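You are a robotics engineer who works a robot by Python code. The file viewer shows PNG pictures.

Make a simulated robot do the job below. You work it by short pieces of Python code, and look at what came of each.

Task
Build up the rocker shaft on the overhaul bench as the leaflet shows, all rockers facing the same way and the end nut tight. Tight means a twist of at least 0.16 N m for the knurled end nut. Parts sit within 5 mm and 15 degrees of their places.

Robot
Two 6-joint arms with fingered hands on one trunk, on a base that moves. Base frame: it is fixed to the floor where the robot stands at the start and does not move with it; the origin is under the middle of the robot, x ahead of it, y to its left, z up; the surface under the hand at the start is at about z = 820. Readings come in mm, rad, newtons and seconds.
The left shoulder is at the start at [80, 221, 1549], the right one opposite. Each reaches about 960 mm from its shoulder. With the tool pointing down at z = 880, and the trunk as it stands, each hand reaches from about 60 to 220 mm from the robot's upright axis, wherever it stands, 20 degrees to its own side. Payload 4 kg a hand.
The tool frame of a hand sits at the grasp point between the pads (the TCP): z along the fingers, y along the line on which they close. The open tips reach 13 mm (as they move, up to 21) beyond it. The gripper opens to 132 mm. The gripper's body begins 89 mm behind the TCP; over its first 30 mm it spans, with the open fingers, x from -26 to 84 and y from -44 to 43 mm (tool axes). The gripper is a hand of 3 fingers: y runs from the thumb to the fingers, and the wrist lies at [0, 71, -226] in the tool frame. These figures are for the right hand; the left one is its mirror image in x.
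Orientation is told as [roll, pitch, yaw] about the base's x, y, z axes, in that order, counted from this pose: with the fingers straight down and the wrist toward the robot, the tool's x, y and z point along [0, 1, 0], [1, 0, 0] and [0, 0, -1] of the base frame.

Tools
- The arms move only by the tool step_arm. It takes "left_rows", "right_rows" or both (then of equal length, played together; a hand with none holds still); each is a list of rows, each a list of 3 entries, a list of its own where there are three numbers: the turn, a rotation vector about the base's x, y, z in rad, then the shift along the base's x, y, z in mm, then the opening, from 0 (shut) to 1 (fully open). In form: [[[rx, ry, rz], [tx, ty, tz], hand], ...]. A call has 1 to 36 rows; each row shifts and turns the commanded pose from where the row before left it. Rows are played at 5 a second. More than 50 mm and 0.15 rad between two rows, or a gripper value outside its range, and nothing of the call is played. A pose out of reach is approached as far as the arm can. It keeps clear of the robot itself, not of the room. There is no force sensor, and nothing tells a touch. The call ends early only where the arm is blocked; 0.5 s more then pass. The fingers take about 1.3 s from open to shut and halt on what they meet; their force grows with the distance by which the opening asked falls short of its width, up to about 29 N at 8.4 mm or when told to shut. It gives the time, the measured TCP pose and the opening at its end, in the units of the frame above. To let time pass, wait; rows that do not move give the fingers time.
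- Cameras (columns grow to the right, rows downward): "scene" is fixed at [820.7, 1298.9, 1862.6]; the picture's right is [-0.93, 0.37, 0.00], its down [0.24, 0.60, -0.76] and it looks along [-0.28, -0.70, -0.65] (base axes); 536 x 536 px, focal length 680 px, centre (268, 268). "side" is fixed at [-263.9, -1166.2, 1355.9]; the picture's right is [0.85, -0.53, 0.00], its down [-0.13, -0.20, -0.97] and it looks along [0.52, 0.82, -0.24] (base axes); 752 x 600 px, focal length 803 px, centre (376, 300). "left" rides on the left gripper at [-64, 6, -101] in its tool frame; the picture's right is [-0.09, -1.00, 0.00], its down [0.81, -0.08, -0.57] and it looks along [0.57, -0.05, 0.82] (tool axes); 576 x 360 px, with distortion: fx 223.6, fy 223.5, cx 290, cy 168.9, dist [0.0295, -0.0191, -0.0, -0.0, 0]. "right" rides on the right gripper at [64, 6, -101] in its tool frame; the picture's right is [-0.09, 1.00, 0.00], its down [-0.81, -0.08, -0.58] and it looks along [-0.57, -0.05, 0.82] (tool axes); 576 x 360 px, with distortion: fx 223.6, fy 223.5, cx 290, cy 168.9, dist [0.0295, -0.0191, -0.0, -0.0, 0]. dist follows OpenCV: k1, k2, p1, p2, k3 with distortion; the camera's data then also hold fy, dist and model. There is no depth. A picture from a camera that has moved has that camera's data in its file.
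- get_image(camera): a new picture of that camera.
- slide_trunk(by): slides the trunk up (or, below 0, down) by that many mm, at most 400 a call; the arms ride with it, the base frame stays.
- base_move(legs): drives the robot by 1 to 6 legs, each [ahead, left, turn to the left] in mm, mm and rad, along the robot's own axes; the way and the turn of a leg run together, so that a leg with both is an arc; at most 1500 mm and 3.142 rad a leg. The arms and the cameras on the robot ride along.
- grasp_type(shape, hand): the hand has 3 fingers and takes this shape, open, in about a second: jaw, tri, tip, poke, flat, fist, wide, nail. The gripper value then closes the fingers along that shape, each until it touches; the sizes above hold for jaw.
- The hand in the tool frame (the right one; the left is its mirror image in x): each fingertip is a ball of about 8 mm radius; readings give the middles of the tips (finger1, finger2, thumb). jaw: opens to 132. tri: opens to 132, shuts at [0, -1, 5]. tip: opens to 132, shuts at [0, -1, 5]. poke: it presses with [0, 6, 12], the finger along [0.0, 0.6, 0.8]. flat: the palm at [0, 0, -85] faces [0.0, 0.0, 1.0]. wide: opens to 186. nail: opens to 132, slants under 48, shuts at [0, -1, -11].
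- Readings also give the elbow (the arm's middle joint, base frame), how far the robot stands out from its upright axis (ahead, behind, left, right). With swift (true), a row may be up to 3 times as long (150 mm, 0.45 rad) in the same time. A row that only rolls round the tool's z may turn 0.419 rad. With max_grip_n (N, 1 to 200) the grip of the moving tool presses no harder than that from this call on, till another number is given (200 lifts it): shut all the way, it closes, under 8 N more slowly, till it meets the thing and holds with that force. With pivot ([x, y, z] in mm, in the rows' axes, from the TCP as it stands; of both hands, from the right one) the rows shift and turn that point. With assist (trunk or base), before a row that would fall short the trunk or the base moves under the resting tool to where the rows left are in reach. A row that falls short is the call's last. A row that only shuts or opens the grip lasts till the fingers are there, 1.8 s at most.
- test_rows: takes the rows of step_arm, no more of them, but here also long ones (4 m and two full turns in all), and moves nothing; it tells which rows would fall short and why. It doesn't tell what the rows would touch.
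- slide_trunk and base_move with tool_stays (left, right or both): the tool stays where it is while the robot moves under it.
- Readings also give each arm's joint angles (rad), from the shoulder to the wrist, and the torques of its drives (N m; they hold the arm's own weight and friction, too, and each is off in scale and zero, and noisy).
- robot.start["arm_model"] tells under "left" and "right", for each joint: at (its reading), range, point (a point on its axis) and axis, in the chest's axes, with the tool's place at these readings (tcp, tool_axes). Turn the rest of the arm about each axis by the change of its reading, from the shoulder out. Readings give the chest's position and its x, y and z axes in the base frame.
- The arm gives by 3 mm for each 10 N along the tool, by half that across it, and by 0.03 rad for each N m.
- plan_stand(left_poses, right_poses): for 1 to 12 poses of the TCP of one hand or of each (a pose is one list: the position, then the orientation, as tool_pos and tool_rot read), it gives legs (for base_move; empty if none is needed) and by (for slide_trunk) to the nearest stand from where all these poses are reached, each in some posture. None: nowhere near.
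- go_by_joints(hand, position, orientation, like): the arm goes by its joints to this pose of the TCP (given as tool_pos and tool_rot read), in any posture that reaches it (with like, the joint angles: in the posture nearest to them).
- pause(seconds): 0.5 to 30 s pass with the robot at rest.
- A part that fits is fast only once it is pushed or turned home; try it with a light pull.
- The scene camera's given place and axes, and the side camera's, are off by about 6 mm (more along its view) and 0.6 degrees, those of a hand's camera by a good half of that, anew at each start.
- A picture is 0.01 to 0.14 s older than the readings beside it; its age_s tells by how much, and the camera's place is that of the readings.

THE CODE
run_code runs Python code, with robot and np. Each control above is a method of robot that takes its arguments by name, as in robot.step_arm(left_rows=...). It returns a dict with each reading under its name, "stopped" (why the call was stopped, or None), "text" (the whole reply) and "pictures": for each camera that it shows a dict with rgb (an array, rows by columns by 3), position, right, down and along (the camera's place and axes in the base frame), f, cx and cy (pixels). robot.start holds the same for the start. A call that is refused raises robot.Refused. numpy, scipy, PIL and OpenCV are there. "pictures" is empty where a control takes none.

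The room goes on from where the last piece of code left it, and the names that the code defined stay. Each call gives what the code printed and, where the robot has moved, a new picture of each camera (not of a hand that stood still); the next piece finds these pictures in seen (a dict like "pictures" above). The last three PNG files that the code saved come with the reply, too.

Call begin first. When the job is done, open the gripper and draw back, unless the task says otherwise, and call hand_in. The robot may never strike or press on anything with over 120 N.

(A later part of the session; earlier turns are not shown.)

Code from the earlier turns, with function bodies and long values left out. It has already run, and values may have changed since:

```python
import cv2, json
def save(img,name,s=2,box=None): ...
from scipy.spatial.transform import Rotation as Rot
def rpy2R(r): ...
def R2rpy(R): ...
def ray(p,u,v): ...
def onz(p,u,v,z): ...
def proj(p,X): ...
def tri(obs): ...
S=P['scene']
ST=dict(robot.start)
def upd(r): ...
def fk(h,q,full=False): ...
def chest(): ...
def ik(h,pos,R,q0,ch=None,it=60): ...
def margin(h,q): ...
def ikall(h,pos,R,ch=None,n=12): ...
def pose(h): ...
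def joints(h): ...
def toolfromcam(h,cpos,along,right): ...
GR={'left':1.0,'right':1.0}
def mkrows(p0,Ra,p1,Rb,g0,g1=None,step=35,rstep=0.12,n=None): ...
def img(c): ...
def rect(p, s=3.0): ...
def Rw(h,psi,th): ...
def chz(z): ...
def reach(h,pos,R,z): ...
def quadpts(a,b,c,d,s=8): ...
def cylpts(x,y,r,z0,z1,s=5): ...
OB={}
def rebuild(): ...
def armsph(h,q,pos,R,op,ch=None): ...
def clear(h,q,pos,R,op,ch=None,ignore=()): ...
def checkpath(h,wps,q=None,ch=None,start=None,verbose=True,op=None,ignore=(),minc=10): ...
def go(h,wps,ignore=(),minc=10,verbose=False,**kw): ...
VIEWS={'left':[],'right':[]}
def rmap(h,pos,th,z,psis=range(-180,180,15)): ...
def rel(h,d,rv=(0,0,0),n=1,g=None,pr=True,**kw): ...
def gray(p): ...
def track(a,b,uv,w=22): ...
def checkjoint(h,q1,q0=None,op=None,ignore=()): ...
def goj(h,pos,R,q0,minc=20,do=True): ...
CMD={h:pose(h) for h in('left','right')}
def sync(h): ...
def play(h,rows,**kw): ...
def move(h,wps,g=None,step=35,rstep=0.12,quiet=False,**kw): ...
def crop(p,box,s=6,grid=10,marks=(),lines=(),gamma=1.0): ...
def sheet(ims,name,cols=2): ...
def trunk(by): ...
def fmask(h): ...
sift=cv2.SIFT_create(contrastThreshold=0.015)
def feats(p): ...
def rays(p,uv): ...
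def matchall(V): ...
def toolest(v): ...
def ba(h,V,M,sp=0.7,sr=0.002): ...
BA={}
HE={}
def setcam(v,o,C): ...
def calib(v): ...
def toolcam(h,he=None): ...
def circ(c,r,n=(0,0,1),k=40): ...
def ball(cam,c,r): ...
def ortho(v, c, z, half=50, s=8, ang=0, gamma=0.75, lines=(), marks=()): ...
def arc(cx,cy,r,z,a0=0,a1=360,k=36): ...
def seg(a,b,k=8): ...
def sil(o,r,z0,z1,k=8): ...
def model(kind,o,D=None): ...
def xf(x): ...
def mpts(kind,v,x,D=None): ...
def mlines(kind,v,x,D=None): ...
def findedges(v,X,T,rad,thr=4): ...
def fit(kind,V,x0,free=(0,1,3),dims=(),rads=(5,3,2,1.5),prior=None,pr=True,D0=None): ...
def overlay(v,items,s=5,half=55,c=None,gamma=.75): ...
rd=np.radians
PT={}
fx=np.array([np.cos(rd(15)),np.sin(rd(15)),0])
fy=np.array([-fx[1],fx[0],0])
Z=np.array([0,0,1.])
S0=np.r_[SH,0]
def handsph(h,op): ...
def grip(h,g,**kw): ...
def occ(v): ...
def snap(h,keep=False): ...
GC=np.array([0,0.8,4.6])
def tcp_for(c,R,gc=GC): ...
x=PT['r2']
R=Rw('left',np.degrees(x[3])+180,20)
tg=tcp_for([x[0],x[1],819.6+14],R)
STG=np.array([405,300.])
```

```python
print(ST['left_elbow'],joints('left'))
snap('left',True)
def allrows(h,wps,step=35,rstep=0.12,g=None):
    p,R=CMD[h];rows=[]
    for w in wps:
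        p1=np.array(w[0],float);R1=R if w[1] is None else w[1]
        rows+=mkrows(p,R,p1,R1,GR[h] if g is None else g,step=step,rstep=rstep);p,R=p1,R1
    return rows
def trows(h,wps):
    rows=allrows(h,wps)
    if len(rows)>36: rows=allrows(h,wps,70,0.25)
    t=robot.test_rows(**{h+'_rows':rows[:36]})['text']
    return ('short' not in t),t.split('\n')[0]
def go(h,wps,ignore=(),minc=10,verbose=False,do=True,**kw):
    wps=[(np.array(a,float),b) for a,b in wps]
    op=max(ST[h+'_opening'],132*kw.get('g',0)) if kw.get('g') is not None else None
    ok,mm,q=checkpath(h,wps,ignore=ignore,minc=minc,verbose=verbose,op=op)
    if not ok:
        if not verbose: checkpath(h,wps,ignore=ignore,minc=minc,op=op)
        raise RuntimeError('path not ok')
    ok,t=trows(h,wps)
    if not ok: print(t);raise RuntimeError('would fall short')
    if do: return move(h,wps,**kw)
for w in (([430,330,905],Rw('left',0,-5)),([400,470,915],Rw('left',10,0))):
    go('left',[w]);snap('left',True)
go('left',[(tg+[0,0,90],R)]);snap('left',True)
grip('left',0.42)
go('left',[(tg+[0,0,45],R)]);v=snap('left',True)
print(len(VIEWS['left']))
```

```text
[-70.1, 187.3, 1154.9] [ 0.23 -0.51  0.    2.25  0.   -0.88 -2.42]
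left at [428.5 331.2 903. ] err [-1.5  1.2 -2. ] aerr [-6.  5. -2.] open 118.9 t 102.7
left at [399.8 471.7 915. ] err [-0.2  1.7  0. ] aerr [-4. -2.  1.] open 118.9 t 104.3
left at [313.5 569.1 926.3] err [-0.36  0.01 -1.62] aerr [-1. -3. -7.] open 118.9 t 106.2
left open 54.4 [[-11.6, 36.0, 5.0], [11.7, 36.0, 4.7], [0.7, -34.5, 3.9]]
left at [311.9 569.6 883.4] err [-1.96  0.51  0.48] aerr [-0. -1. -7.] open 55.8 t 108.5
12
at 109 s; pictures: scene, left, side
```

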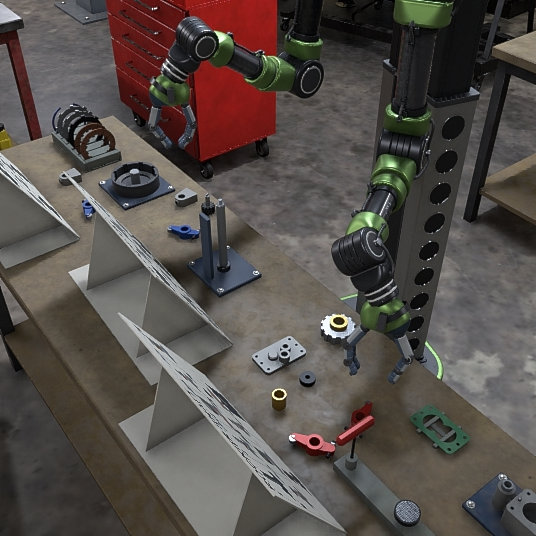

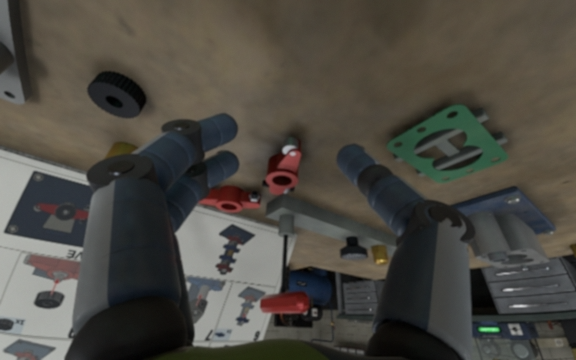

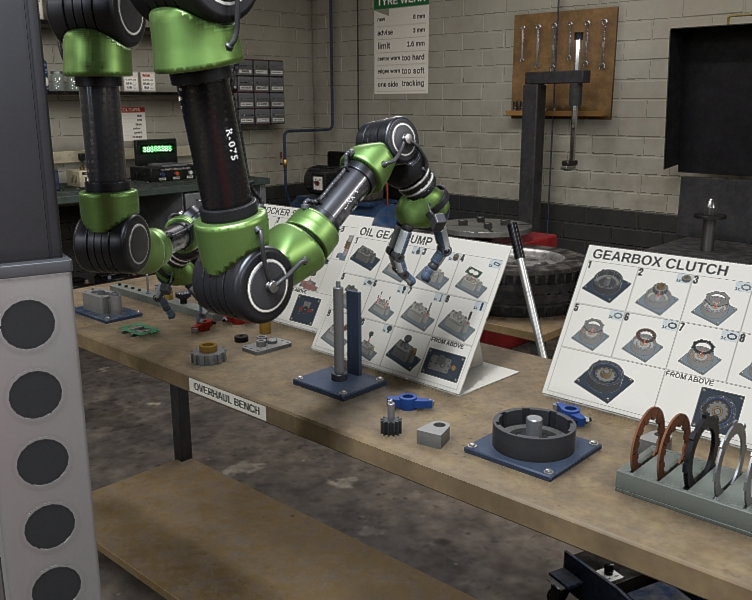

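```python
def feats(p):
    g=gray(p).astype(np.uint8);g=cv2.resize(g,None,fx=2,fy=2,interpolation=cv2.INTER_CUBIC)
    m=fmask(p['h'])
    if p.get('occ') is not None: m[cv2.dilate(p['occ'],np.ones((7,7),np.uint8))>0]=0
    k,d=sift.detectAndCompute(g,cv2.resize(m,None,fx=2,fy=2))
    return (np.array([x.pt for x in k])-0.25+.5)/2-.5+0.0,d
ML=matchall(VIEWS['left']);print(len(ML))
BA['left']=ba('left',VIEWS['left'],ML);HE['left']=BA['left'][2:]
for k,v in enumerate(VIEWS['left']): setcam(v,BA['left'][0][k],BA['left'][1][k])
VL=VIEWS['left']
PT['r2']=fit('rocker',[VL[k] for k in(3,4,10,11)],PT['r2'],free=(0,1,2,3))
PT['r1']=fit('rocker',VL[0:5]+[VL[9]],PT['r1'],free=(0,1,2,3))
PT['nut']=fit('nut',VL[:5]+[VL[9]],PT['nut'],free=(0,1,2),dims=('nr','nh','NH'))
PT['sp']=fit('spacer',VL[:5]+[VL[9]],PT['sp'],free=(0,1,2),dims=('rh','sr','SHt'))
x=fit('shaft',VL[5:8],PT['sh'],free=(0,1),dims=('shr','str'))
sheet([overlay(VL[11],[('rocker',PT['r2'])],s=5,half=45),overlay(VL[7],[('shaft',x)],s=5,half=45)],'a.png')
```

```text
1772
left dpos [-1.93 -0.68 -2.96] drot mrad [-2.75  7.97 -5.21] sd [0.55 0.55 1.  ] [1.06 1.42 2.18] med res 0.17249619134918517
 view deltas rms [0.38 0.31 0.56 0.68 0.77 1.2 ]
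rocker xyz [315.67 569.02 819.85] yaw/tilt [-133.75    0.      0.  ] {} med 0.30 inl 222/352
rocker xyz [470.22 645.59 820.19] yaw/tilt [-44.32   0.     0.  ] {} med 0.35 inl 394/528
nut xyz [415.77 497.12 820.  ] yaw/tilt [0. 0. 0.] {'nr': np.float64(15.54), 'nh': np.float64(4.87), 'NH': np.float64(12.38)} med 0.10 inl 287/288
spacer xyz [490.95 530.37 819.65] yaw/tilt [0. 0. 0.] {'rh': np.float64(9.65), 'sr': np.float64(13.92), 'SHt': np.float64(31.71)} med 0.17 inl 536/588
shaft xyz [ 461.5   115.55 1013.5 ] yaw/tilt [0. 0. 0.] {'shr': np.float64(9.85), 'str': np.float64(4.59)} med 0.22 inl 63/126
at 109 s; pictures: a.png
```

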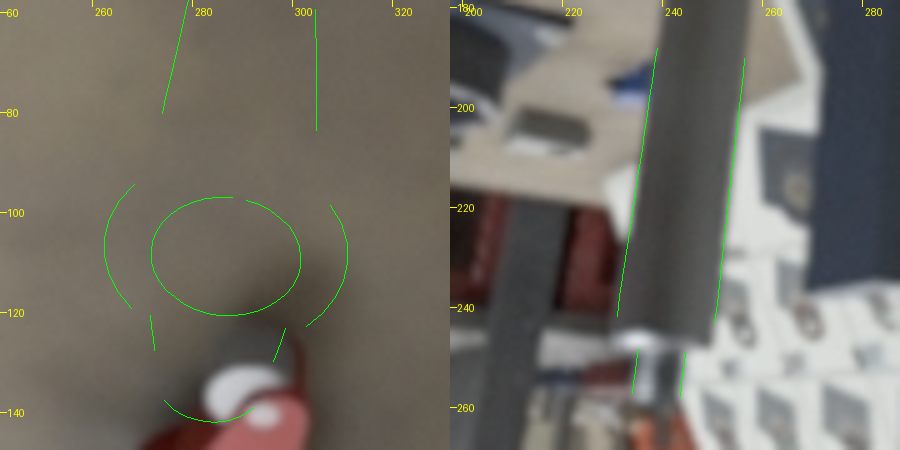

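```python
ims=[]
for k in(8,9,10,11):
    v=VL[k];print(k,v['tool'][0],v['position'],v['age_s'])
    ims.append(crop(v,(0,0,576,360),1.3,grid=0,lines=[proj(v,l) for n in('r1','r2') for l in mlines('rocker',v,PT[n])]))
sc=img('scene')
ims+=[crop(S,(270,330,460,470),3.3,grid=20),crop(sc,(270,330,460,470),3.3,grid=20)]
sheet(ims,'a.png')
```

```text
8 [428.5 331.2 903. ] [ 373.41  327.4  1012.25] 0.048
9 [399.8 471.7 915. ] [ 335.53  455.32 1019.17] 0.021
10 [313.5 569.1 926.3] [ 249.94  494.9  1001.7 ] 0.027
11 [311.9 569.6 883.4] [249.15 494.92 957.4 ] 0.036
at 109 s; pictures: a.png
```

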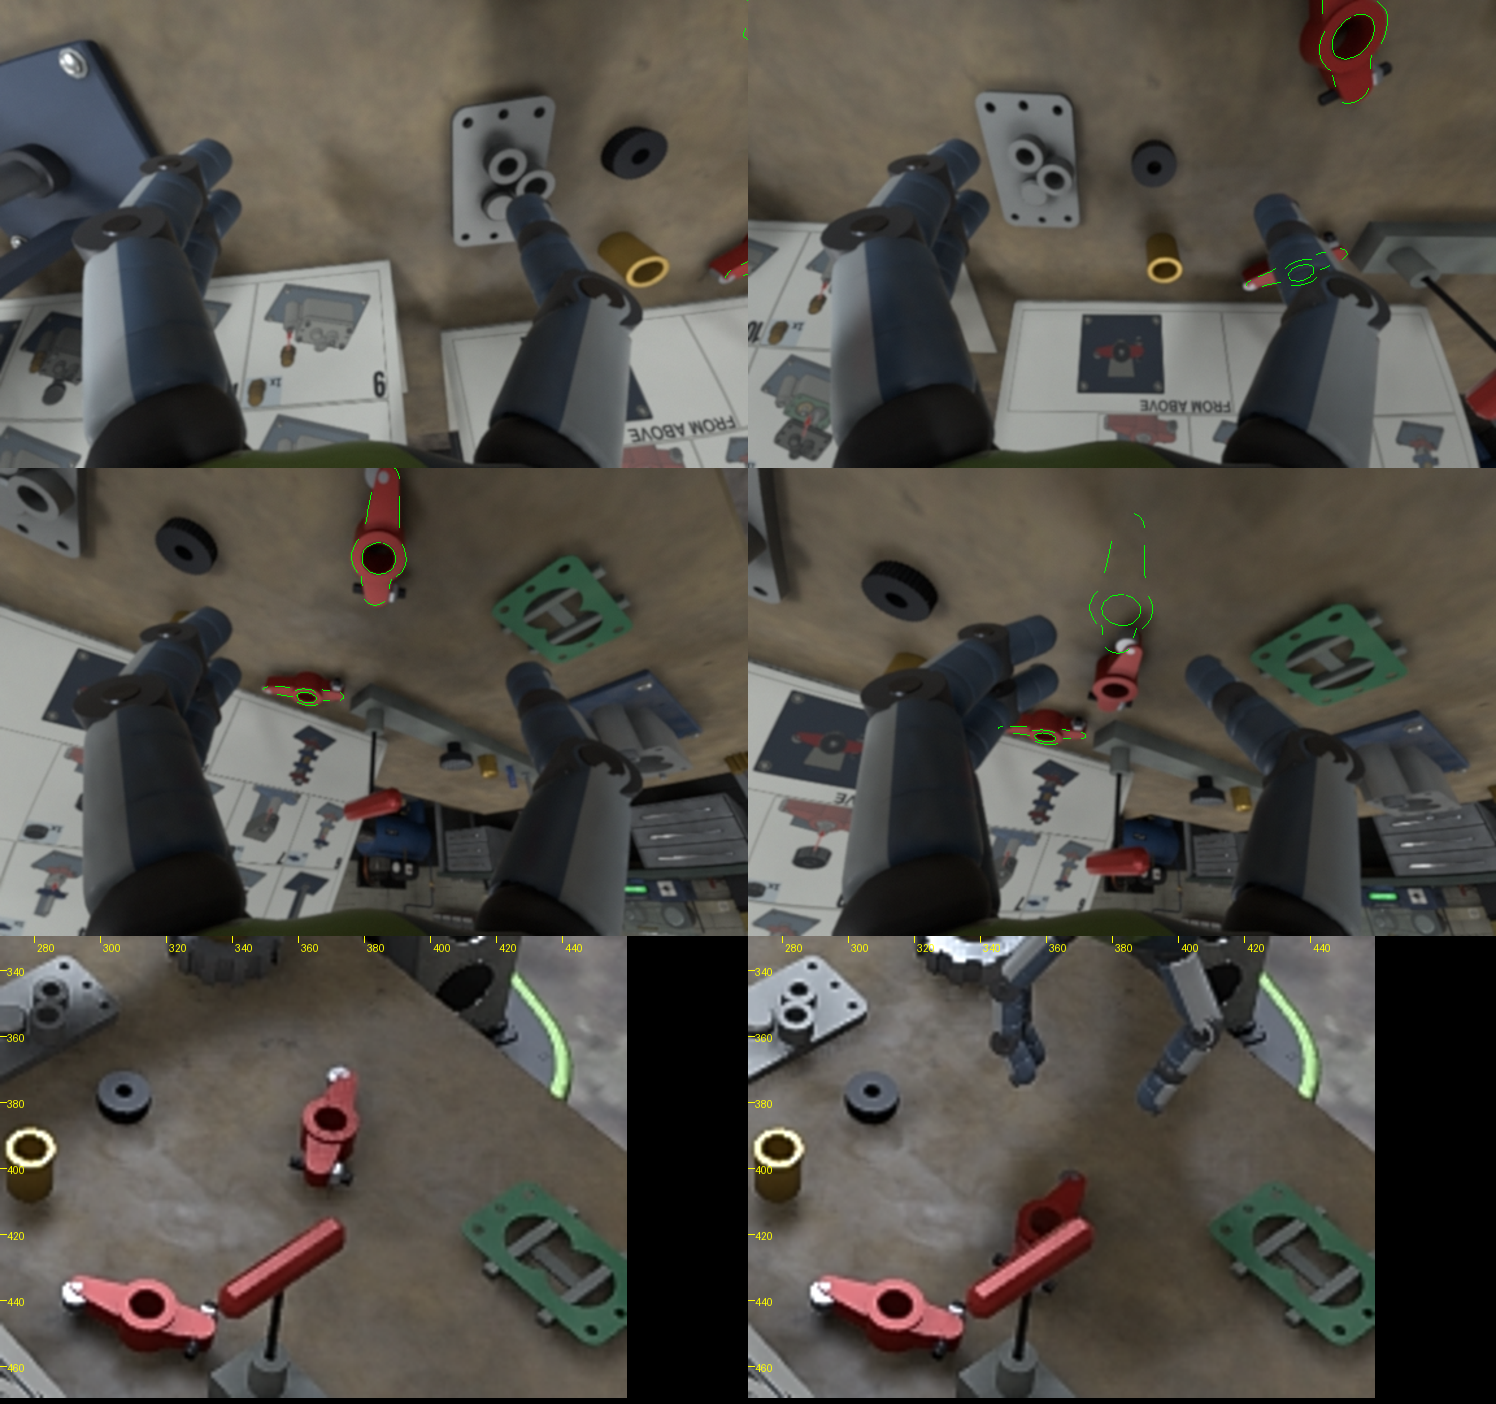

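```python
robot.pause(seconds=1.0)
v=snap('left')
X=onz(v,283,180.5,842);Pn=onz(v,293,141,837);print(X,Pn)
PT['r2']=fit('rocker',[v,VL[11]],[X[0],X[1],819.8,np.arctan2(*(Pn-X)[[1,0]])-rd(3)])
x=PT['r2'];R=Rw('left',np.degrees(x[3])+180,20)
tg=tcp_for([x[0],x[1],819.8+14.5],R)
go('left',[(tg+[0,0,45],R)],verbose=True);v=snap('left')
x2=fit('rocker',[v],x)
checkpath('left',[(tg,R)],minc=-5)
sheet([overlay(v,[('rocker',x2)],s=4,half=70)],'a.png',1)
```

```text
[374.91 637.39 842.  ] [334.72 600.97 837.  ]
rocker xyz [376.35 636.7  819.8 ] yaw/tilt [-146.06    0.      0.  ] {} med 0.40 inl 94/176
  wp [375. 636. 884.] [ 0.86  0.09  0.    1.49 -0.65 -1.15 -1.57] err 0.000 mg 0.86 {'bench': 46}
  ok True min margin 0.70 max jump 0.04
left at [373.7 640.1 881.2] err [-0.9   3.62 -2.42] aerr [-0.  0. -8.] open 55.8 t 111.1
rocker xyz [376.19 636.49 819.8 ] yaw/tilt [-145.55    0.      0.  ] {} med 0.20 inl 77/88
  wp [375. 636. 839.] [ 0.86  0.11  0.    1.33 -0.7  -1.04 -1.47] err 0.000 mg 0.97 {'bench': 1}
  ok True min margin 0.91 max jump 0.06
at 111 s; pictures: scene, left, side, a.png
```

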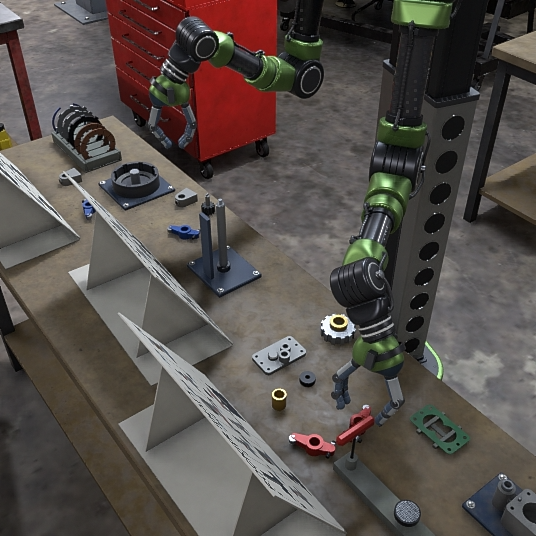

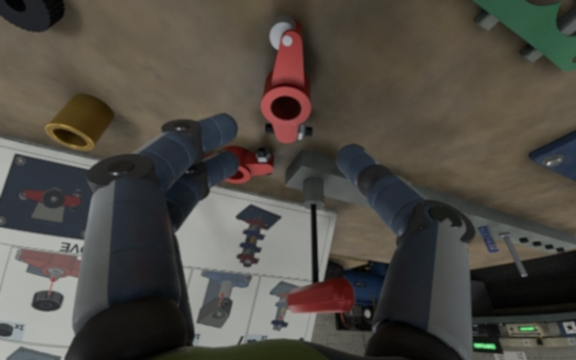

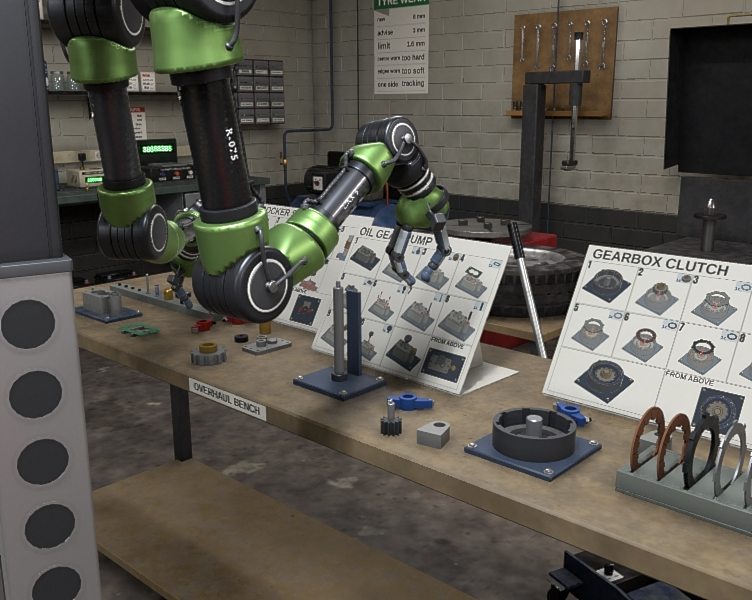

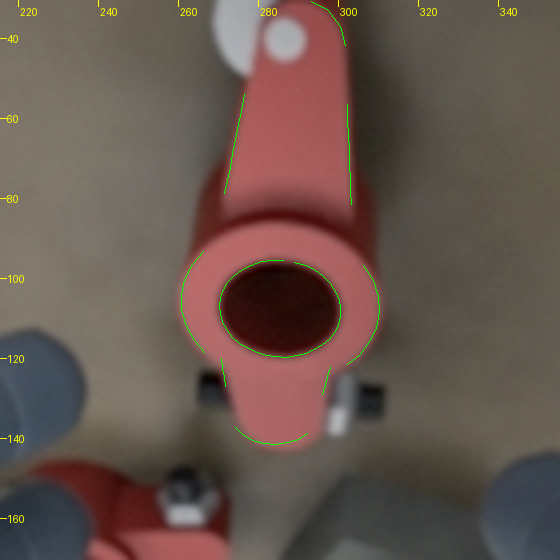

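```python
def servo(h,pos,R,tol=1.0,n=4,gain=0.8,wz=1.0):
    for i in range(n):
        v=snap(h);t,Rm=v['T'];e=np.array(pos)-t;er=Rot.from_matrix(R@Rm.T).as_rotvec()
        if np.linalg.norm(e*[1,1,wz])<tol and np.linalg.norm(er)<0.012: break
        if i==n-1: break
        rel(h,e*gain,rv=er*0.7,pr=False)
    print('servo',i,'err',-e,'aerr',np.round(-er*1000));return v
def inhand(v,x):
    t,R=v['T'];c,Q=xf(x);return R.T@(c-t),R.T@Q
x=x2;R=Rw('left',np.degrees(x[3])+180,20);tg=tcp_for([x[0],x[1],819.8+14.5],R)
go('left',[(tg+[0,0,14],R)],minc=5);v=servo('left',tg+[0,0,14],R,1.5)
x=fit('rocker',[v],x);tg=tcp_for([x[0],x[1],819.8+14.5],R)
rel('left',tg-v['T'][0],n=2);v=servo('left',tg,R,1.2)
x=fit('rocker',[v],x)
grip('left',0.0,max_grip_n=8)
v2=snap('left');x2=fit('rocker',[v2],x)
print(inhand(v2,x2)[0])
sheet([overlay(v,[('rocker',x)],s=3,half=90),overlay(v2,[('rocker',x2)],s=3,half=90)],'a.png')
```

```text
left at [375.5 638.  849.7] err [ 1.06  1.74 -2.92] aerr [-1.  2. -6.] open 55.8 t 112.0
servo 3 err [-0.32 -1.08  1.37] aerr [-1.  1.  2.]
rocker xyz [376.08 636.02 819.8 ] yaw/tilt [-145.55    0.      0.  ] {} med 0.24 inl 72/88
cmd [  0.21   0.6  -15.37] got [  0.3  -0.2 -15.1] rot [-1. -2.  1.] pos [374.9 635.5 839.1] open 55.8 t 115.0
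servo 0 err [ 0.29 -0.06  0.25] aerr [-1. -0.  3.]
rocker xyz [376.04 635.59 819.8 ] yaw/tilt [-145.59    0.      0.  ] {} med 0.22 inl 69/88
left open 30.1 [[-11.6, 29.2, 4.4], [12.0, 19.8, 5.2], [-0.1, -19.2, 3.3]]
rocker xyz [378.93 633.58 819.8 ] yaw/tilt [-144.18    0.      0.  ] {} med 0.20 inl 39/88
[-5.05  3.56 18.52]
at 117 s; pictures: scene, left, side, a.png
```

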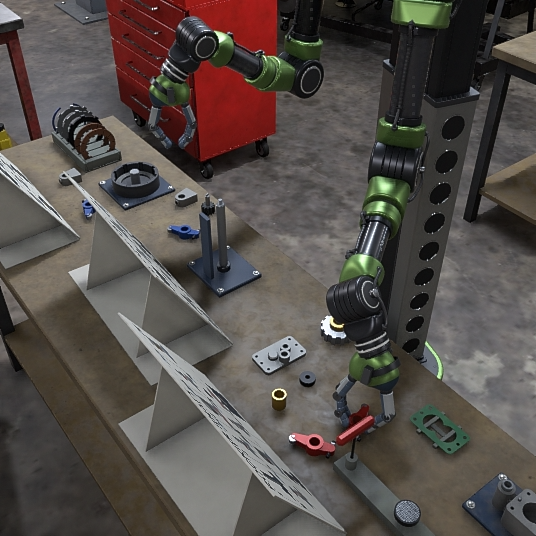

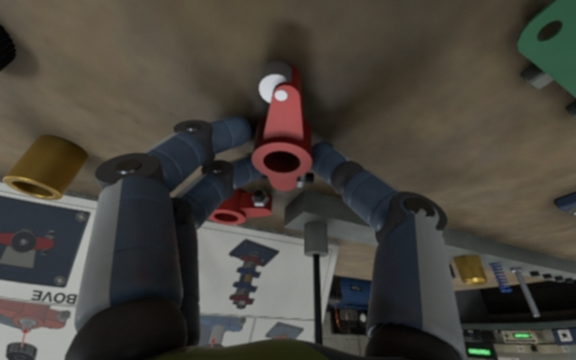

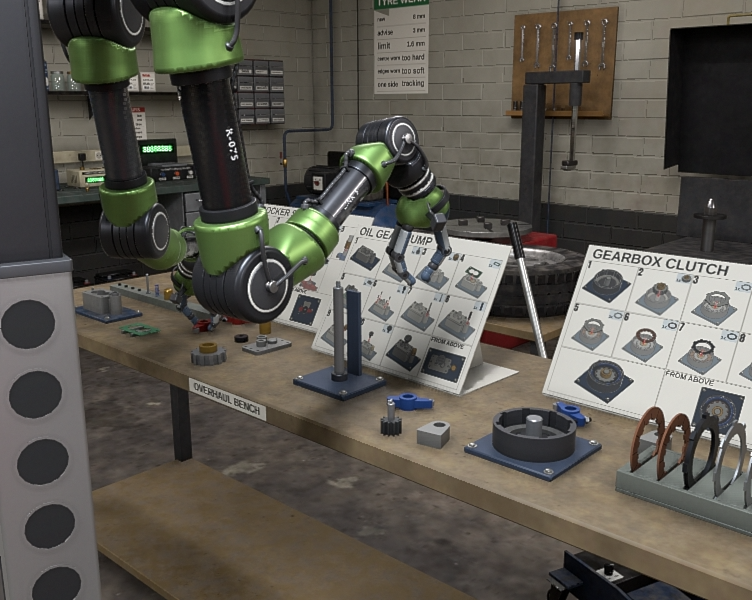

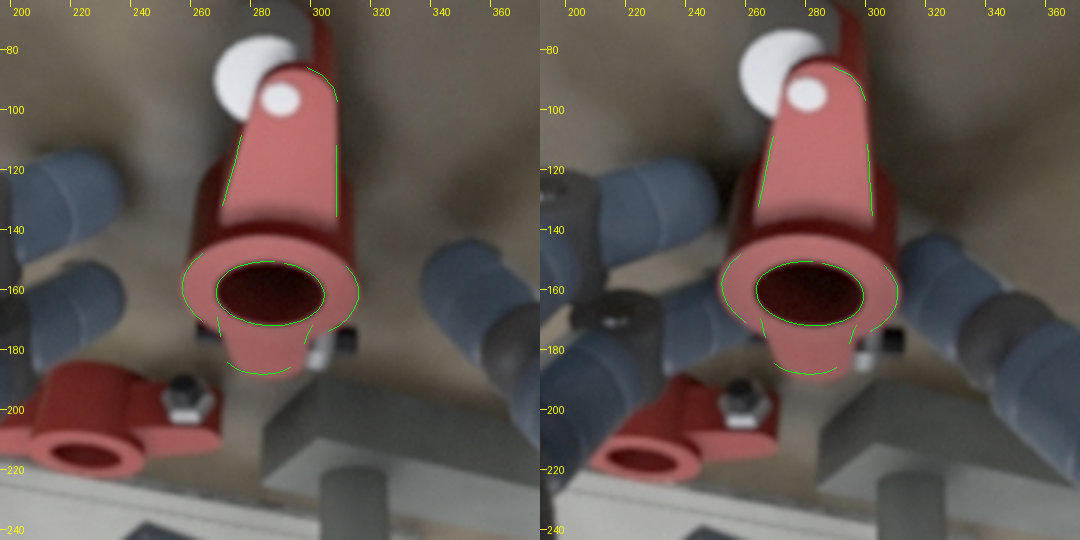

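```python
for i in range(2):
    upd(robot.pause(seconds=0.7));print(ST['left_fingertips'],ST['left_opening'])
rel('left',[0,0,2]);upd(robot.pause(seconds=0.7));print(ST['left_fingertips'],ST['left_opening'])
v2=snap('left');x2=fit('rocker',[v2],x2)
sheet([overlay(v2,[('rocker',x2)],s=3,half=110)],'a.png',1)
```

```text
[[-12.0, 28.2, 3.8], [11.6, 15.2, 4.3], [0.2, -16.2, 2.0]] 26.3
[[-12.3, 27.9, 5.3], [12.5, 15.2, 5.1], [0.4, -15.9, 3.1]] 23.6
cmd [0 0 2] got [-0.5  0.1  0.2] rot [ 1.  2. -1.] pos [375.4 635.8 838.3] open 22.8 t 119.2
[[-11.8, 27.0, 3.5], [11.8, 14.3, 5.1], [0.4, -15.9, 3.1]] 23.1
rocker xyz [380.99 634.59 819.8 ] yaw/tilt [-141.8    0.     0. ] {} med 0.38 inl 9/88
at 120 s; pictures: scene, left, side, a.png
```

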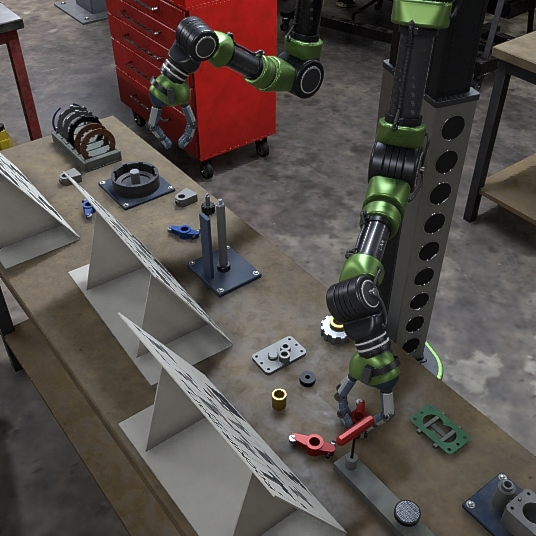

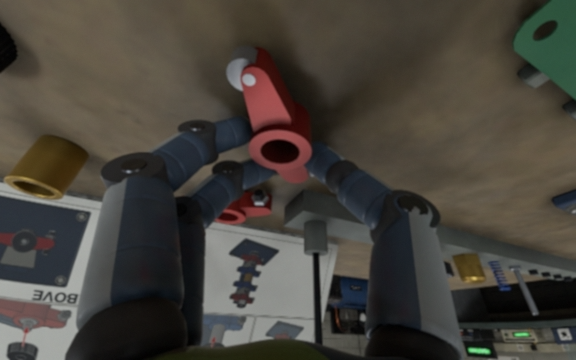

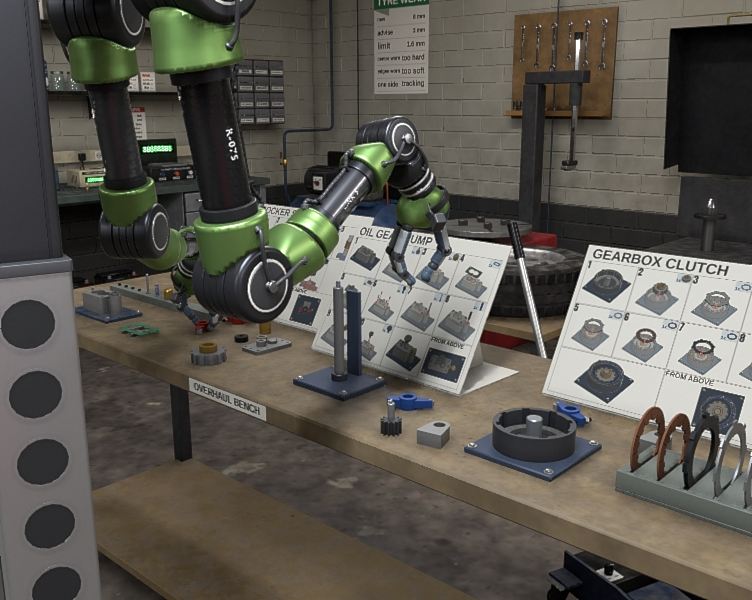

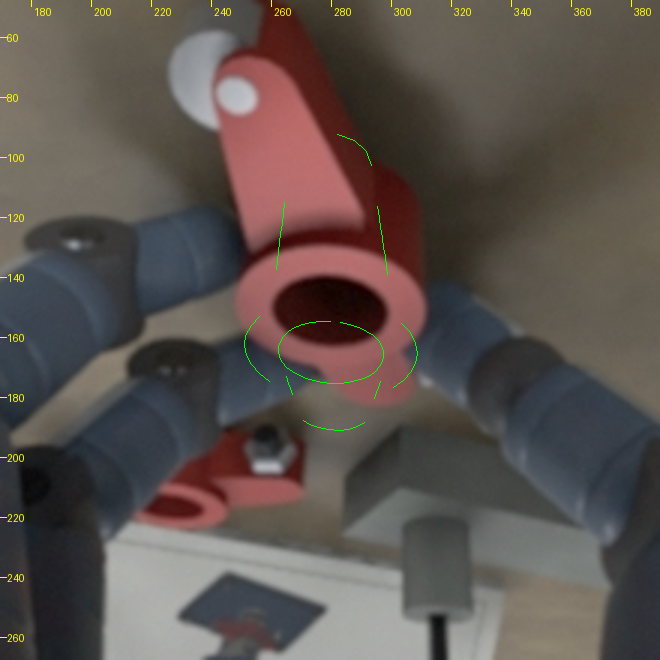

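```python
def tiplines(v,r=8): return [(ball(toolcam(v['h']),c,r),'yellow') for c in v['tips']]
def ov2(v,items,box=(190,50,390,230),s=3,gamma=.75):
    return crop(v,box,s,grid=20,lines=[proj(v,l) for kind,x in items for l in mlines(kind,v,x)]+tiplines(v),gamma=gamma)
a0=ov2(v2,[])
grip('left',0.42);rel('left',[0,0,3])
v=snap('left')
def guess_rocker(v,hole,pin,z0=819.8):
    X=onz(v,*hole,z0+22);Pn=onz(v,*pin,z0+18);return [X[0],X[1],z0,np.arctan2(*(Pn-X)[[1,0]])-rd(2.5)]
def darkhole(v,uv,rad=25):
    g=cv2.GaussianBlur(v['rgb'].astype(np.float32).max(2),(0,0),3);u0,v0=int(uv[0]),int(uv[1])
    sub=g[v0-rad:v0+rad,u0-rad:u0+rad];m=sub<sub.min()+0.35*(np.median(sub)-sub.min())
    n,lab=cv2.connectedComponents(m.astype(np.uint8));k=lab[np.unravel_index(sub.argmin(),sub.shape)]
    ys,xs=np.nonzero(lab==k);return xs.mean()+u0-rad,ys.mean()+v0-rad
hu=darkhole(v,(279,147));print(hu)
x=fit('rocker',[v],guess_rocker(v,hu,(hu[0]-30,hu[1]-72)),rads=(7,5,3,2,1.5))
xz=fit('rocker',[v],x,free=(0,1,2,3))
print(inhand(v,x)[0])
sheet([a0,ov2(v,[('rocker',x)])],'a.png')
```

```text
left open 59.1 [[-12.5, 46.1, 5.5], [11.4, 35.1, 5.3], [-0.1, -35.9, 5.1]]
cmd [0 0 3] got [-0.6  0.3  2.1] rot [ 2.  1. -0.] pos [374.6 635.4 841. ] open 56.6 t 122.1
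(np.float64(280.2914691943128), np.float64(145.66350710900474))
rocker xyz [370.67 626.17 819.8 ] yaw/tilt [-126.95    0.      0.  ] {} med 0.24 inl 73/88
rocker xyz [371.13 626.46 819.34] yaw/tilt [-127.09    0.      0.  ] {} med 0.20 inl 72/88
[-15.12   5.3   17.34]
at 122 s; pictures: scene, left, side, a.png
```

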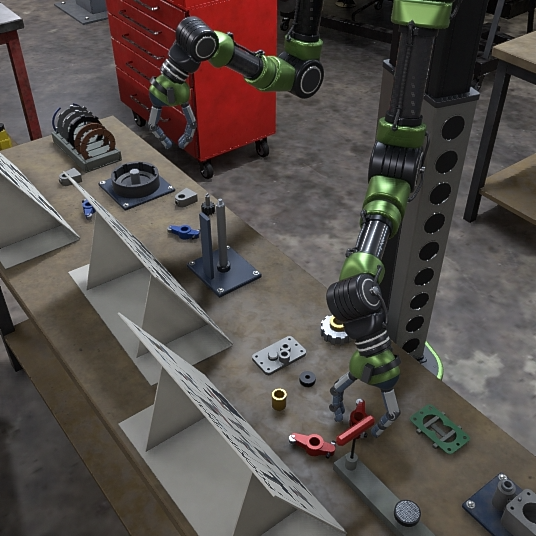

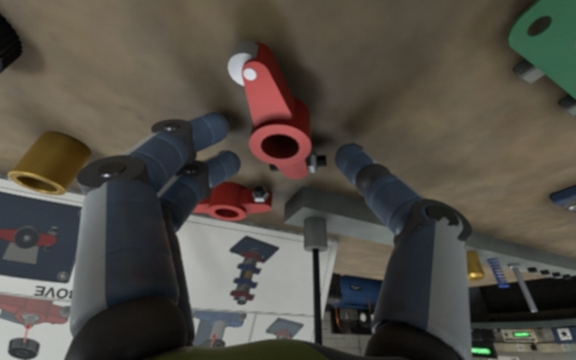

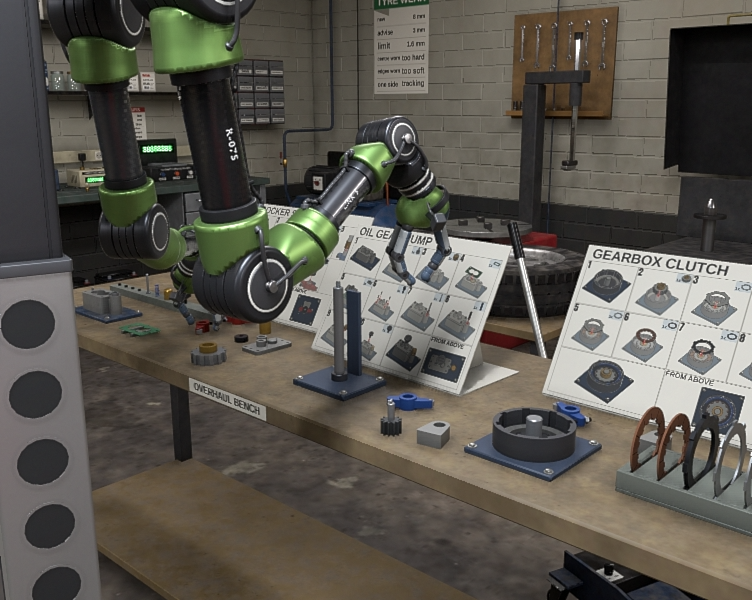

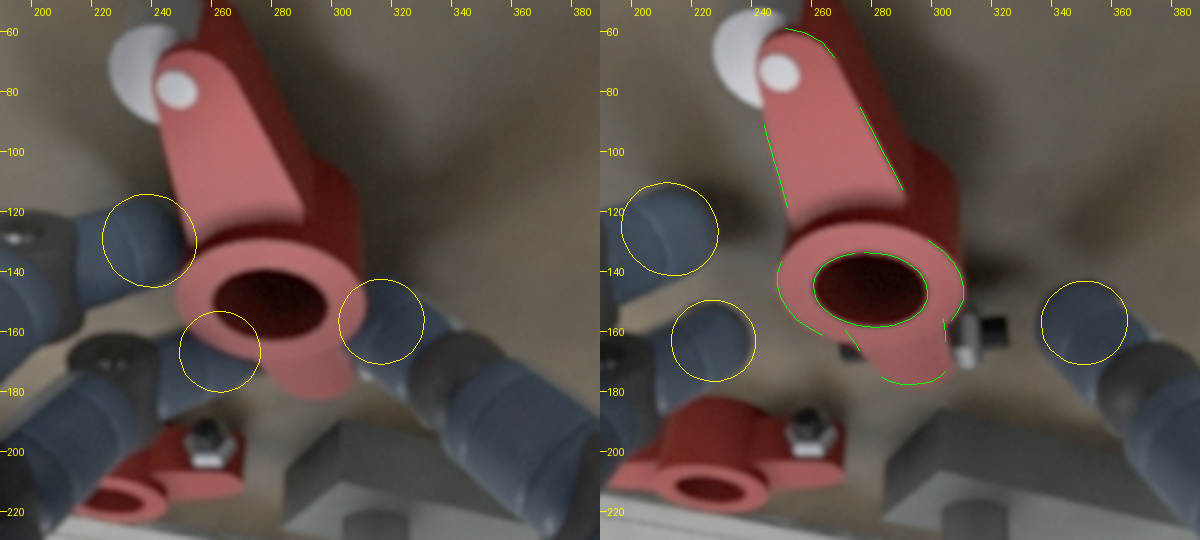

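```python
rel('left',[0,0,10])
R=Rw('left',np.degrees(x[3])+180,20);tg=tcp_for([x[0],x[1],819.8+16],R)
go('left',[(tg+[0,0,8],R)],minc=0);v=servo('left',tg+[0,0,8],R,1.5)
x=fit('rocker',[v],x);tg=tcp_for([x[0],x[1],819.8+16],R)
rel('left',tg-v['T'][0],n=1);v=servo('left',tg,R,1.2)
x=fit('rocker',[v],x);print(inhand(v,x)[0],v['tips'])
ims=[]
for g in(0.36,0.31,0.27,0.23,0.19):
    grip('left',g,max_grip_n=200)
    v2=snap('left');x=fit('rocker',[v2],x);print('   ',inhand(v2,x)[0],v2['tips'].ravel())
    if g<.3: ims.append(ov2(v2,[('rocker',x)],box=(210,60,370,210)))
sheet(ims,'a.png',3)
```

```text
cmd [ 0  0 10] got [ 0.5  0.5 12.4] rot [ 3. -3.  2.] pos [375.1 635.9 853.4] open 54.0 t 122.9
left at [368.6 627.7 847.4] err [-0.49  2.3  -0.72] aerr [-0.  0.  1.] open 54.0 t 124.0
servo 3 err [-0.37  1.3   0.26] aerr [-0. -0. -1.]
rocker xyz [371.91 628.6  819.8 ] yaw/tilt [-128.01    0.      0.  ] {} med 0.17 inl 69/88
cmd [ 1.6   1.13 -8.26] got [ 2.4 -1.1 -9. ] rot [0. 0. 0.] pos [370.5 625.5 839.1] open 54.0 t 126.3
servo 0 err [ 0.04 -0.89 -0.51] aerr [-1. -0. -1.]
rocker xyz [370.8  627.67 819.8 ] yaw/tilt [-128.05    0.      0.  ] {} med 0.17 inl 69/88
[-5.97 -0.12 18.92] [[-11.5  35.7   5.5]
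 [ 11.4  35.1   5.3]
 [ -0.1 -35.9   5.1]]
left open 46.7 [[-12.2, 31.5, 5.0], [12.5, 30.9, 4.7], [-0.2, -31.9, 4.1]]
rocker xyz [370.79 627.74 819.8 ] yaw/tilt [-128.02    0.      0.  ] {} med 0.18 inl 68/88
    [-5.61 -0.33 19.2 ] [-12.2  31.5   5.   12.5  30.9   4.7  -0.2 -31.9   4.1]
left open 36.4 [[-12.3, 25.7, 5.2], [11.9, 24.7, 4.8], [0.3, -25.5, 3.2]]
rocker xyz [371.55 626.91 819.8 ] yaw/tilt [-127.89    0.      0.  ] {} med 0.20 inl 63/88
    [-5.78  0.79 19.08] [-12.3  25.7   5.2  11.9  24.7   4.8   0.3 -25.5   3.2]
left open 35.0 [[-12.2, 25.4, 5.8], [11.6, 25.7, 6.0], [-0.9, -26.8, 4.3]]
rocker xyz [371.66 626.97 819.8 ] yaw/tilt [-127.96    0.      0.  ] {} med 0.16 inl 65/88
    [-5.75  0.75 19.15] [-12.2  25.4   5.8  11.6  25.7   6.   -0.9 -26.8   4.3]
left open 29.5 [[-12.5, 21.6, 4.8], [12.2, 20.1, 4.2], [0.5, -22.5, 2.9]]
rocker xyz [372.27 626.51 819.8 ] yaw/tilt [-127.73    0.      0.  ] {} med 0.19 inl 52/88
    [-5.74  1.5  19.15] [-12.5  21.6   4.8  12.2  20.1   4.2   0.5 -22.5   2.9]
left open 27.5 [[-11.9, 21.0, 5.0], [12.6, 18.8, 5.2], [0.1, -21.4, 2.4]]
rocker xyz [372.45 626.57 819.8 ] yaw/tilt [-127.64    0.      0.  ] {} med 0.13 inl 46/88
    [-5.59  1.61 19.2 ] [-11.9  21.    5.   12.6  18.8   5.2   0.1 -21.4   2.4]
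at 131 s; pictures: scene, left, side, a.png
```

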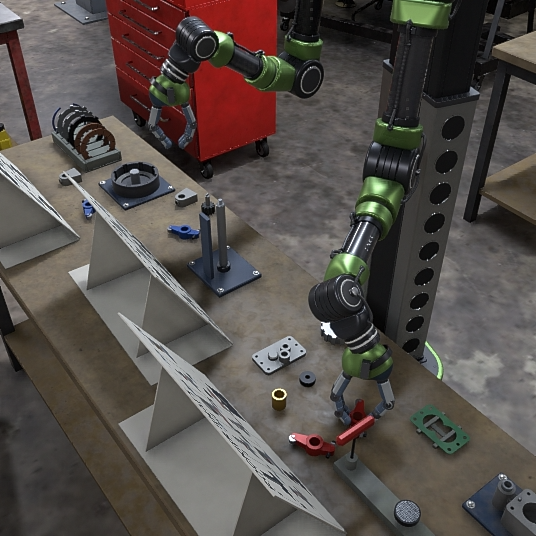

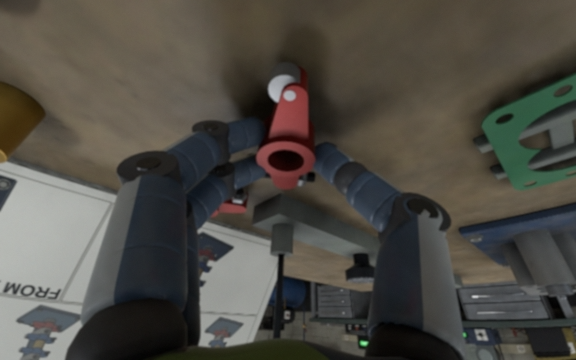

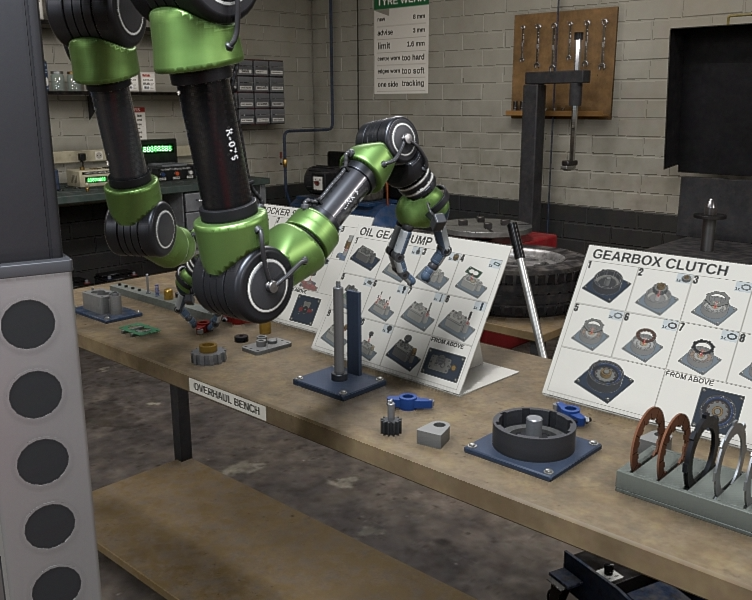

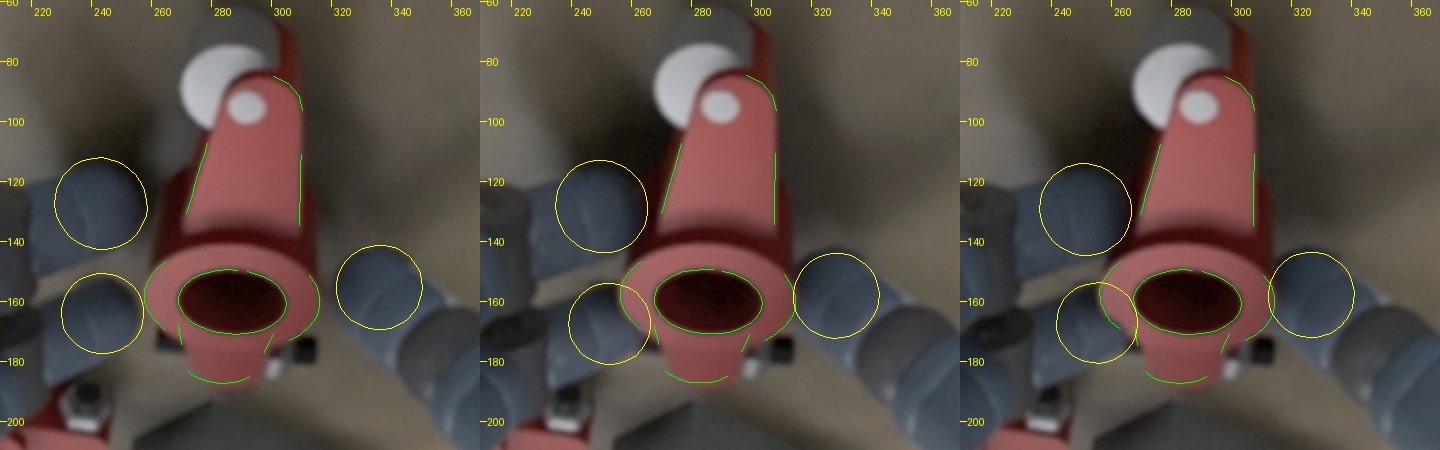

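```python
IH={}
IH['left']=inhand(v2,x)
def fromhand(v,ih):
    t,R=v['T'];c=t+R@ih[0];Q=R@ih[1];yaw=np.arctan2(Q[1,0],Q[0,0]);tv=Rot.from_matrix(Q@Rot.from_rotvec([0,0,-yaw]).as_matrix()).as_rotvec()
    return np.r_[c,yaw,tv[:2]]
rel('left',[0,0,16],n=2);rel('left',[0,0,40],n=2)
v=snap('left');x0=fromhand(v,IH['left']);print(x0[:3],np.degrees(x0[3:]))
x=fit('rocker',[v],x0,free=(0,1,2,3,4,5),prior={2:2,4:.1,5:.1})
STG=np.array([400,285.])
Rs=Rw('left',28,20)
ts=np.r_[STG,819.8]-Rs@IH['left'][0]
go('left',[([360,520,905],R),([385,350,905],Rs),(ts+[0,0,12],Rs)],minc=3,verbose=True)
v=snap('left');x0=fromhand(v,IH['left']);print(x0[:3],np.degrees(x0[3:]))
x=fit('rocker',[v],x0,free=(0,1,2,3,4,5),prior={2:2,4:.1,5:.1})
```

```text
cmd [ 0  0 16] got [ 2.7  1.9 14.7] rot [0. 0. 0.] pos [373.2 627.  853.9] open 27.4 t 131.8
cmd [ 0  0 40] got [-2.5 -1.6 42.5] rot [0. 0. 0.] pos [370.7 625.4 896.4] open 26.4 t 132.8
[372.79 626.17 876.28] [-127.63    0.05    0.  ]
rocker xyz [373.04 629.05 874.76] yaw/tilt [-127.06    4.75   -0.09] {} med 0.26 inl 51/88
  wp [360. 520. 905.] [ 0.59 -0.09  0.    1.75 -0.77 -1.6  -1.16] err 0.000 mg 0.40 {}
  wp [385. 350. 905.] [ 0.11 -0.29  0.    1.94 -0.77 -1.62 -1.12] err 0.000 mg 0.39 {'hub': 49, 'cover': 42}
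  wp [398. 286. 852.] [-0.12 -0.24  0.    1.74 -0.75 -1.67 -0.85] err 0.000 mg 0.34 {'cover': 49, 'bench': 14}
  ok True min margin 0.34 max jump 0.05
left at [394.5 285.4 851. ] err [-3.59 -0.41 -0.75] aerr [ 1. -0. -1.] open 26.4 t 136.6
[396.56 284.91 830.42] [-152.73    0.08    0.03]
rocker xyz [397.21 286.2  829.42] yaw/tilt [-152.67    2.25   -1.97] {} med 0.16 inl 51/88
at 137 s; pictures: scene, left, side
```

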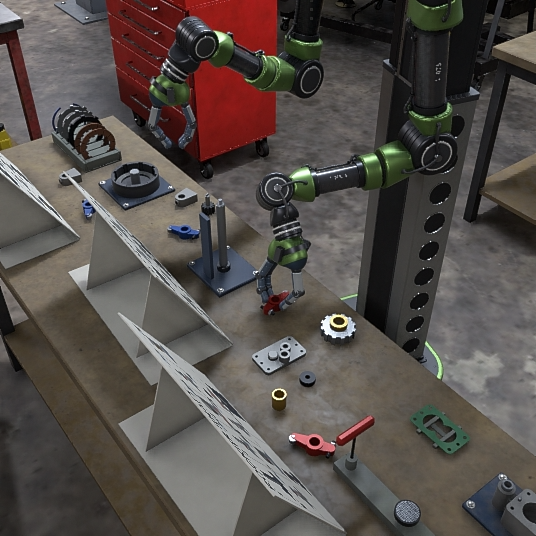

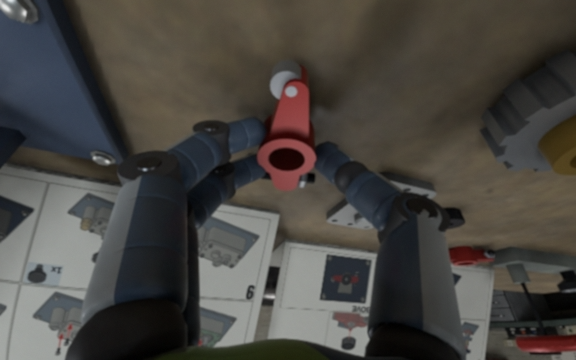

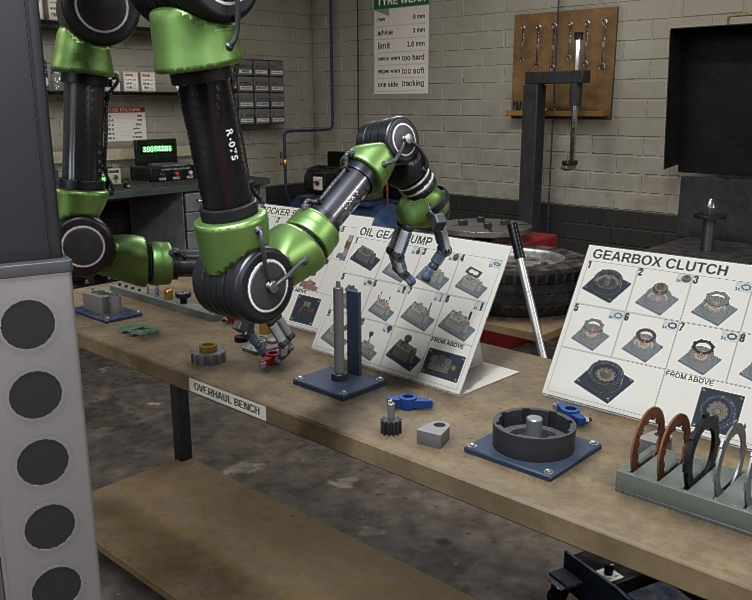

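```python
rel('left',[0,0,-10],n=2)
grip('left',0.28);grip('left',0.42)
rel('left',[0,0,45],n=2)
v=snap('left');x=fit('rocker',[v],[397,286,819.8,rd(-152.7)]);PT['r2']=x
go('left',[([400,330,960],Rw('left',10,20)),([400,480,1020],Rw('left',-10,25))])
trunk(-35)
Rr=Rw('right',np.degrees(x[3])+180,24);tg=tcp_for([x[0],x[1],819.8+16],Rr)
grip('right',0.42)
go('right',[([400,-20,1020],Rw('right',60,15)),([340,110,980],Rw('right',45,20)),([355,240,920],Rr),(tg+[0,0,45],Rr),(tg,Rr)],verbose=True,minc=-3,do=False)
```

```text
cmd [  0   0 -10] got [ 2.6  2.1 -9.5] rot [0. 0. 0.] pos [397.1 287.5 841.5] open 26.4 t 137.3
left open 35.2 [[-12.0, 25.8, 4.9], [12.2, 26.3, 5.5], [-0.1, -26.9, 4.1]]
left open 54.4 [[-11.6, 35.0, 4.6], [11.9, 34.7, 5.4], [0.0, -36.8, 3.5]]
cmd [ 0  0 45] got [ 0.2  1.1 44.6] rot [-2. -1. -0.] pos [397.1 288.4 886.1] open 54.5 t 140.5
rocker xyz [398.62 287.   819.8 ] yaw/tilt [-152.76    0.      0.  ] {} med 0.20 inl 75/88
left at [ 399.9  480.6 1017. ] err [-0.1  0.6 -3. ] aerr [ 2. -2. -3.] open 54.7 t 142.8
trunk [3.3, 1.7, 1462.8] None [400.6 481.7 982.6] [ 500.1  -82.5 1036.3]
right open 54.3 [[12.2, 36.1, 6.4], [-11.5, 34.8, 4.5], [-0.3, -37.1, 3.8]]
  wp [ 400.  -20. 1020.] [-0.67 -0.14  0.    2.27 -0.55 -1.61 -2.02] err 0.000 mg 0.30 {}
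  wp [340. 110. 980.] [-1.12 -0.01  0.    2.   -0.8  -1.83 -1.39] err 0.000 mg 0.18 {}
  wp [355. 240. 920.] [-1.24  0.35  0.    1.34 -0.79 -1.88 -0.82] err 0.000 mg 0.13 {'other': -22}
  wp [397. 285. 885.] [-1.2   0.55  0.    0.91 -0.76 -1.69 -0.7 ] err 0.000 mg 0.32 {'bench': 47, 'other': -19}
  wp [397. 285. 840.] [-1.2   0.62  0.    0.66 -0.76 -1.55 -0.57] err 0.000 mg 0.46 {'bench': 2, 'other': 4}
  ok False min margin 0.13 max jump 0.10
Traceback (most recent call last):
  File "code48", line 10, in <module>
    go('right',[([400,-20,1020],Rw('right',60,15)),([340,110,980],Rw('right',45,20)),([355,240,920],Rr),(tg+[0,0,45],Rr),(tg,Rr)],verbose=True,minc=-3,do=False)
    ~~^^^^^^^^^^^^^^^^^^^^^^^^^^^^^^^^^^^^^^^^^^^^^^^^^^^^^^^^^^^^^^^^^^^^^^^^^^^^^^^^^^^^^^^^^^^^^^^^^^^^^^^^^^^^^^^^^^^^^^^^^^^^^^^^^^^^^^^^^^^^^^^^^^^^^^^^^^
  File "code39", line 21, in go
    raise RuntimeError('path not ok')
RuntimeError: path not ok
at 145 s; pictures: scene, right, left, side
```

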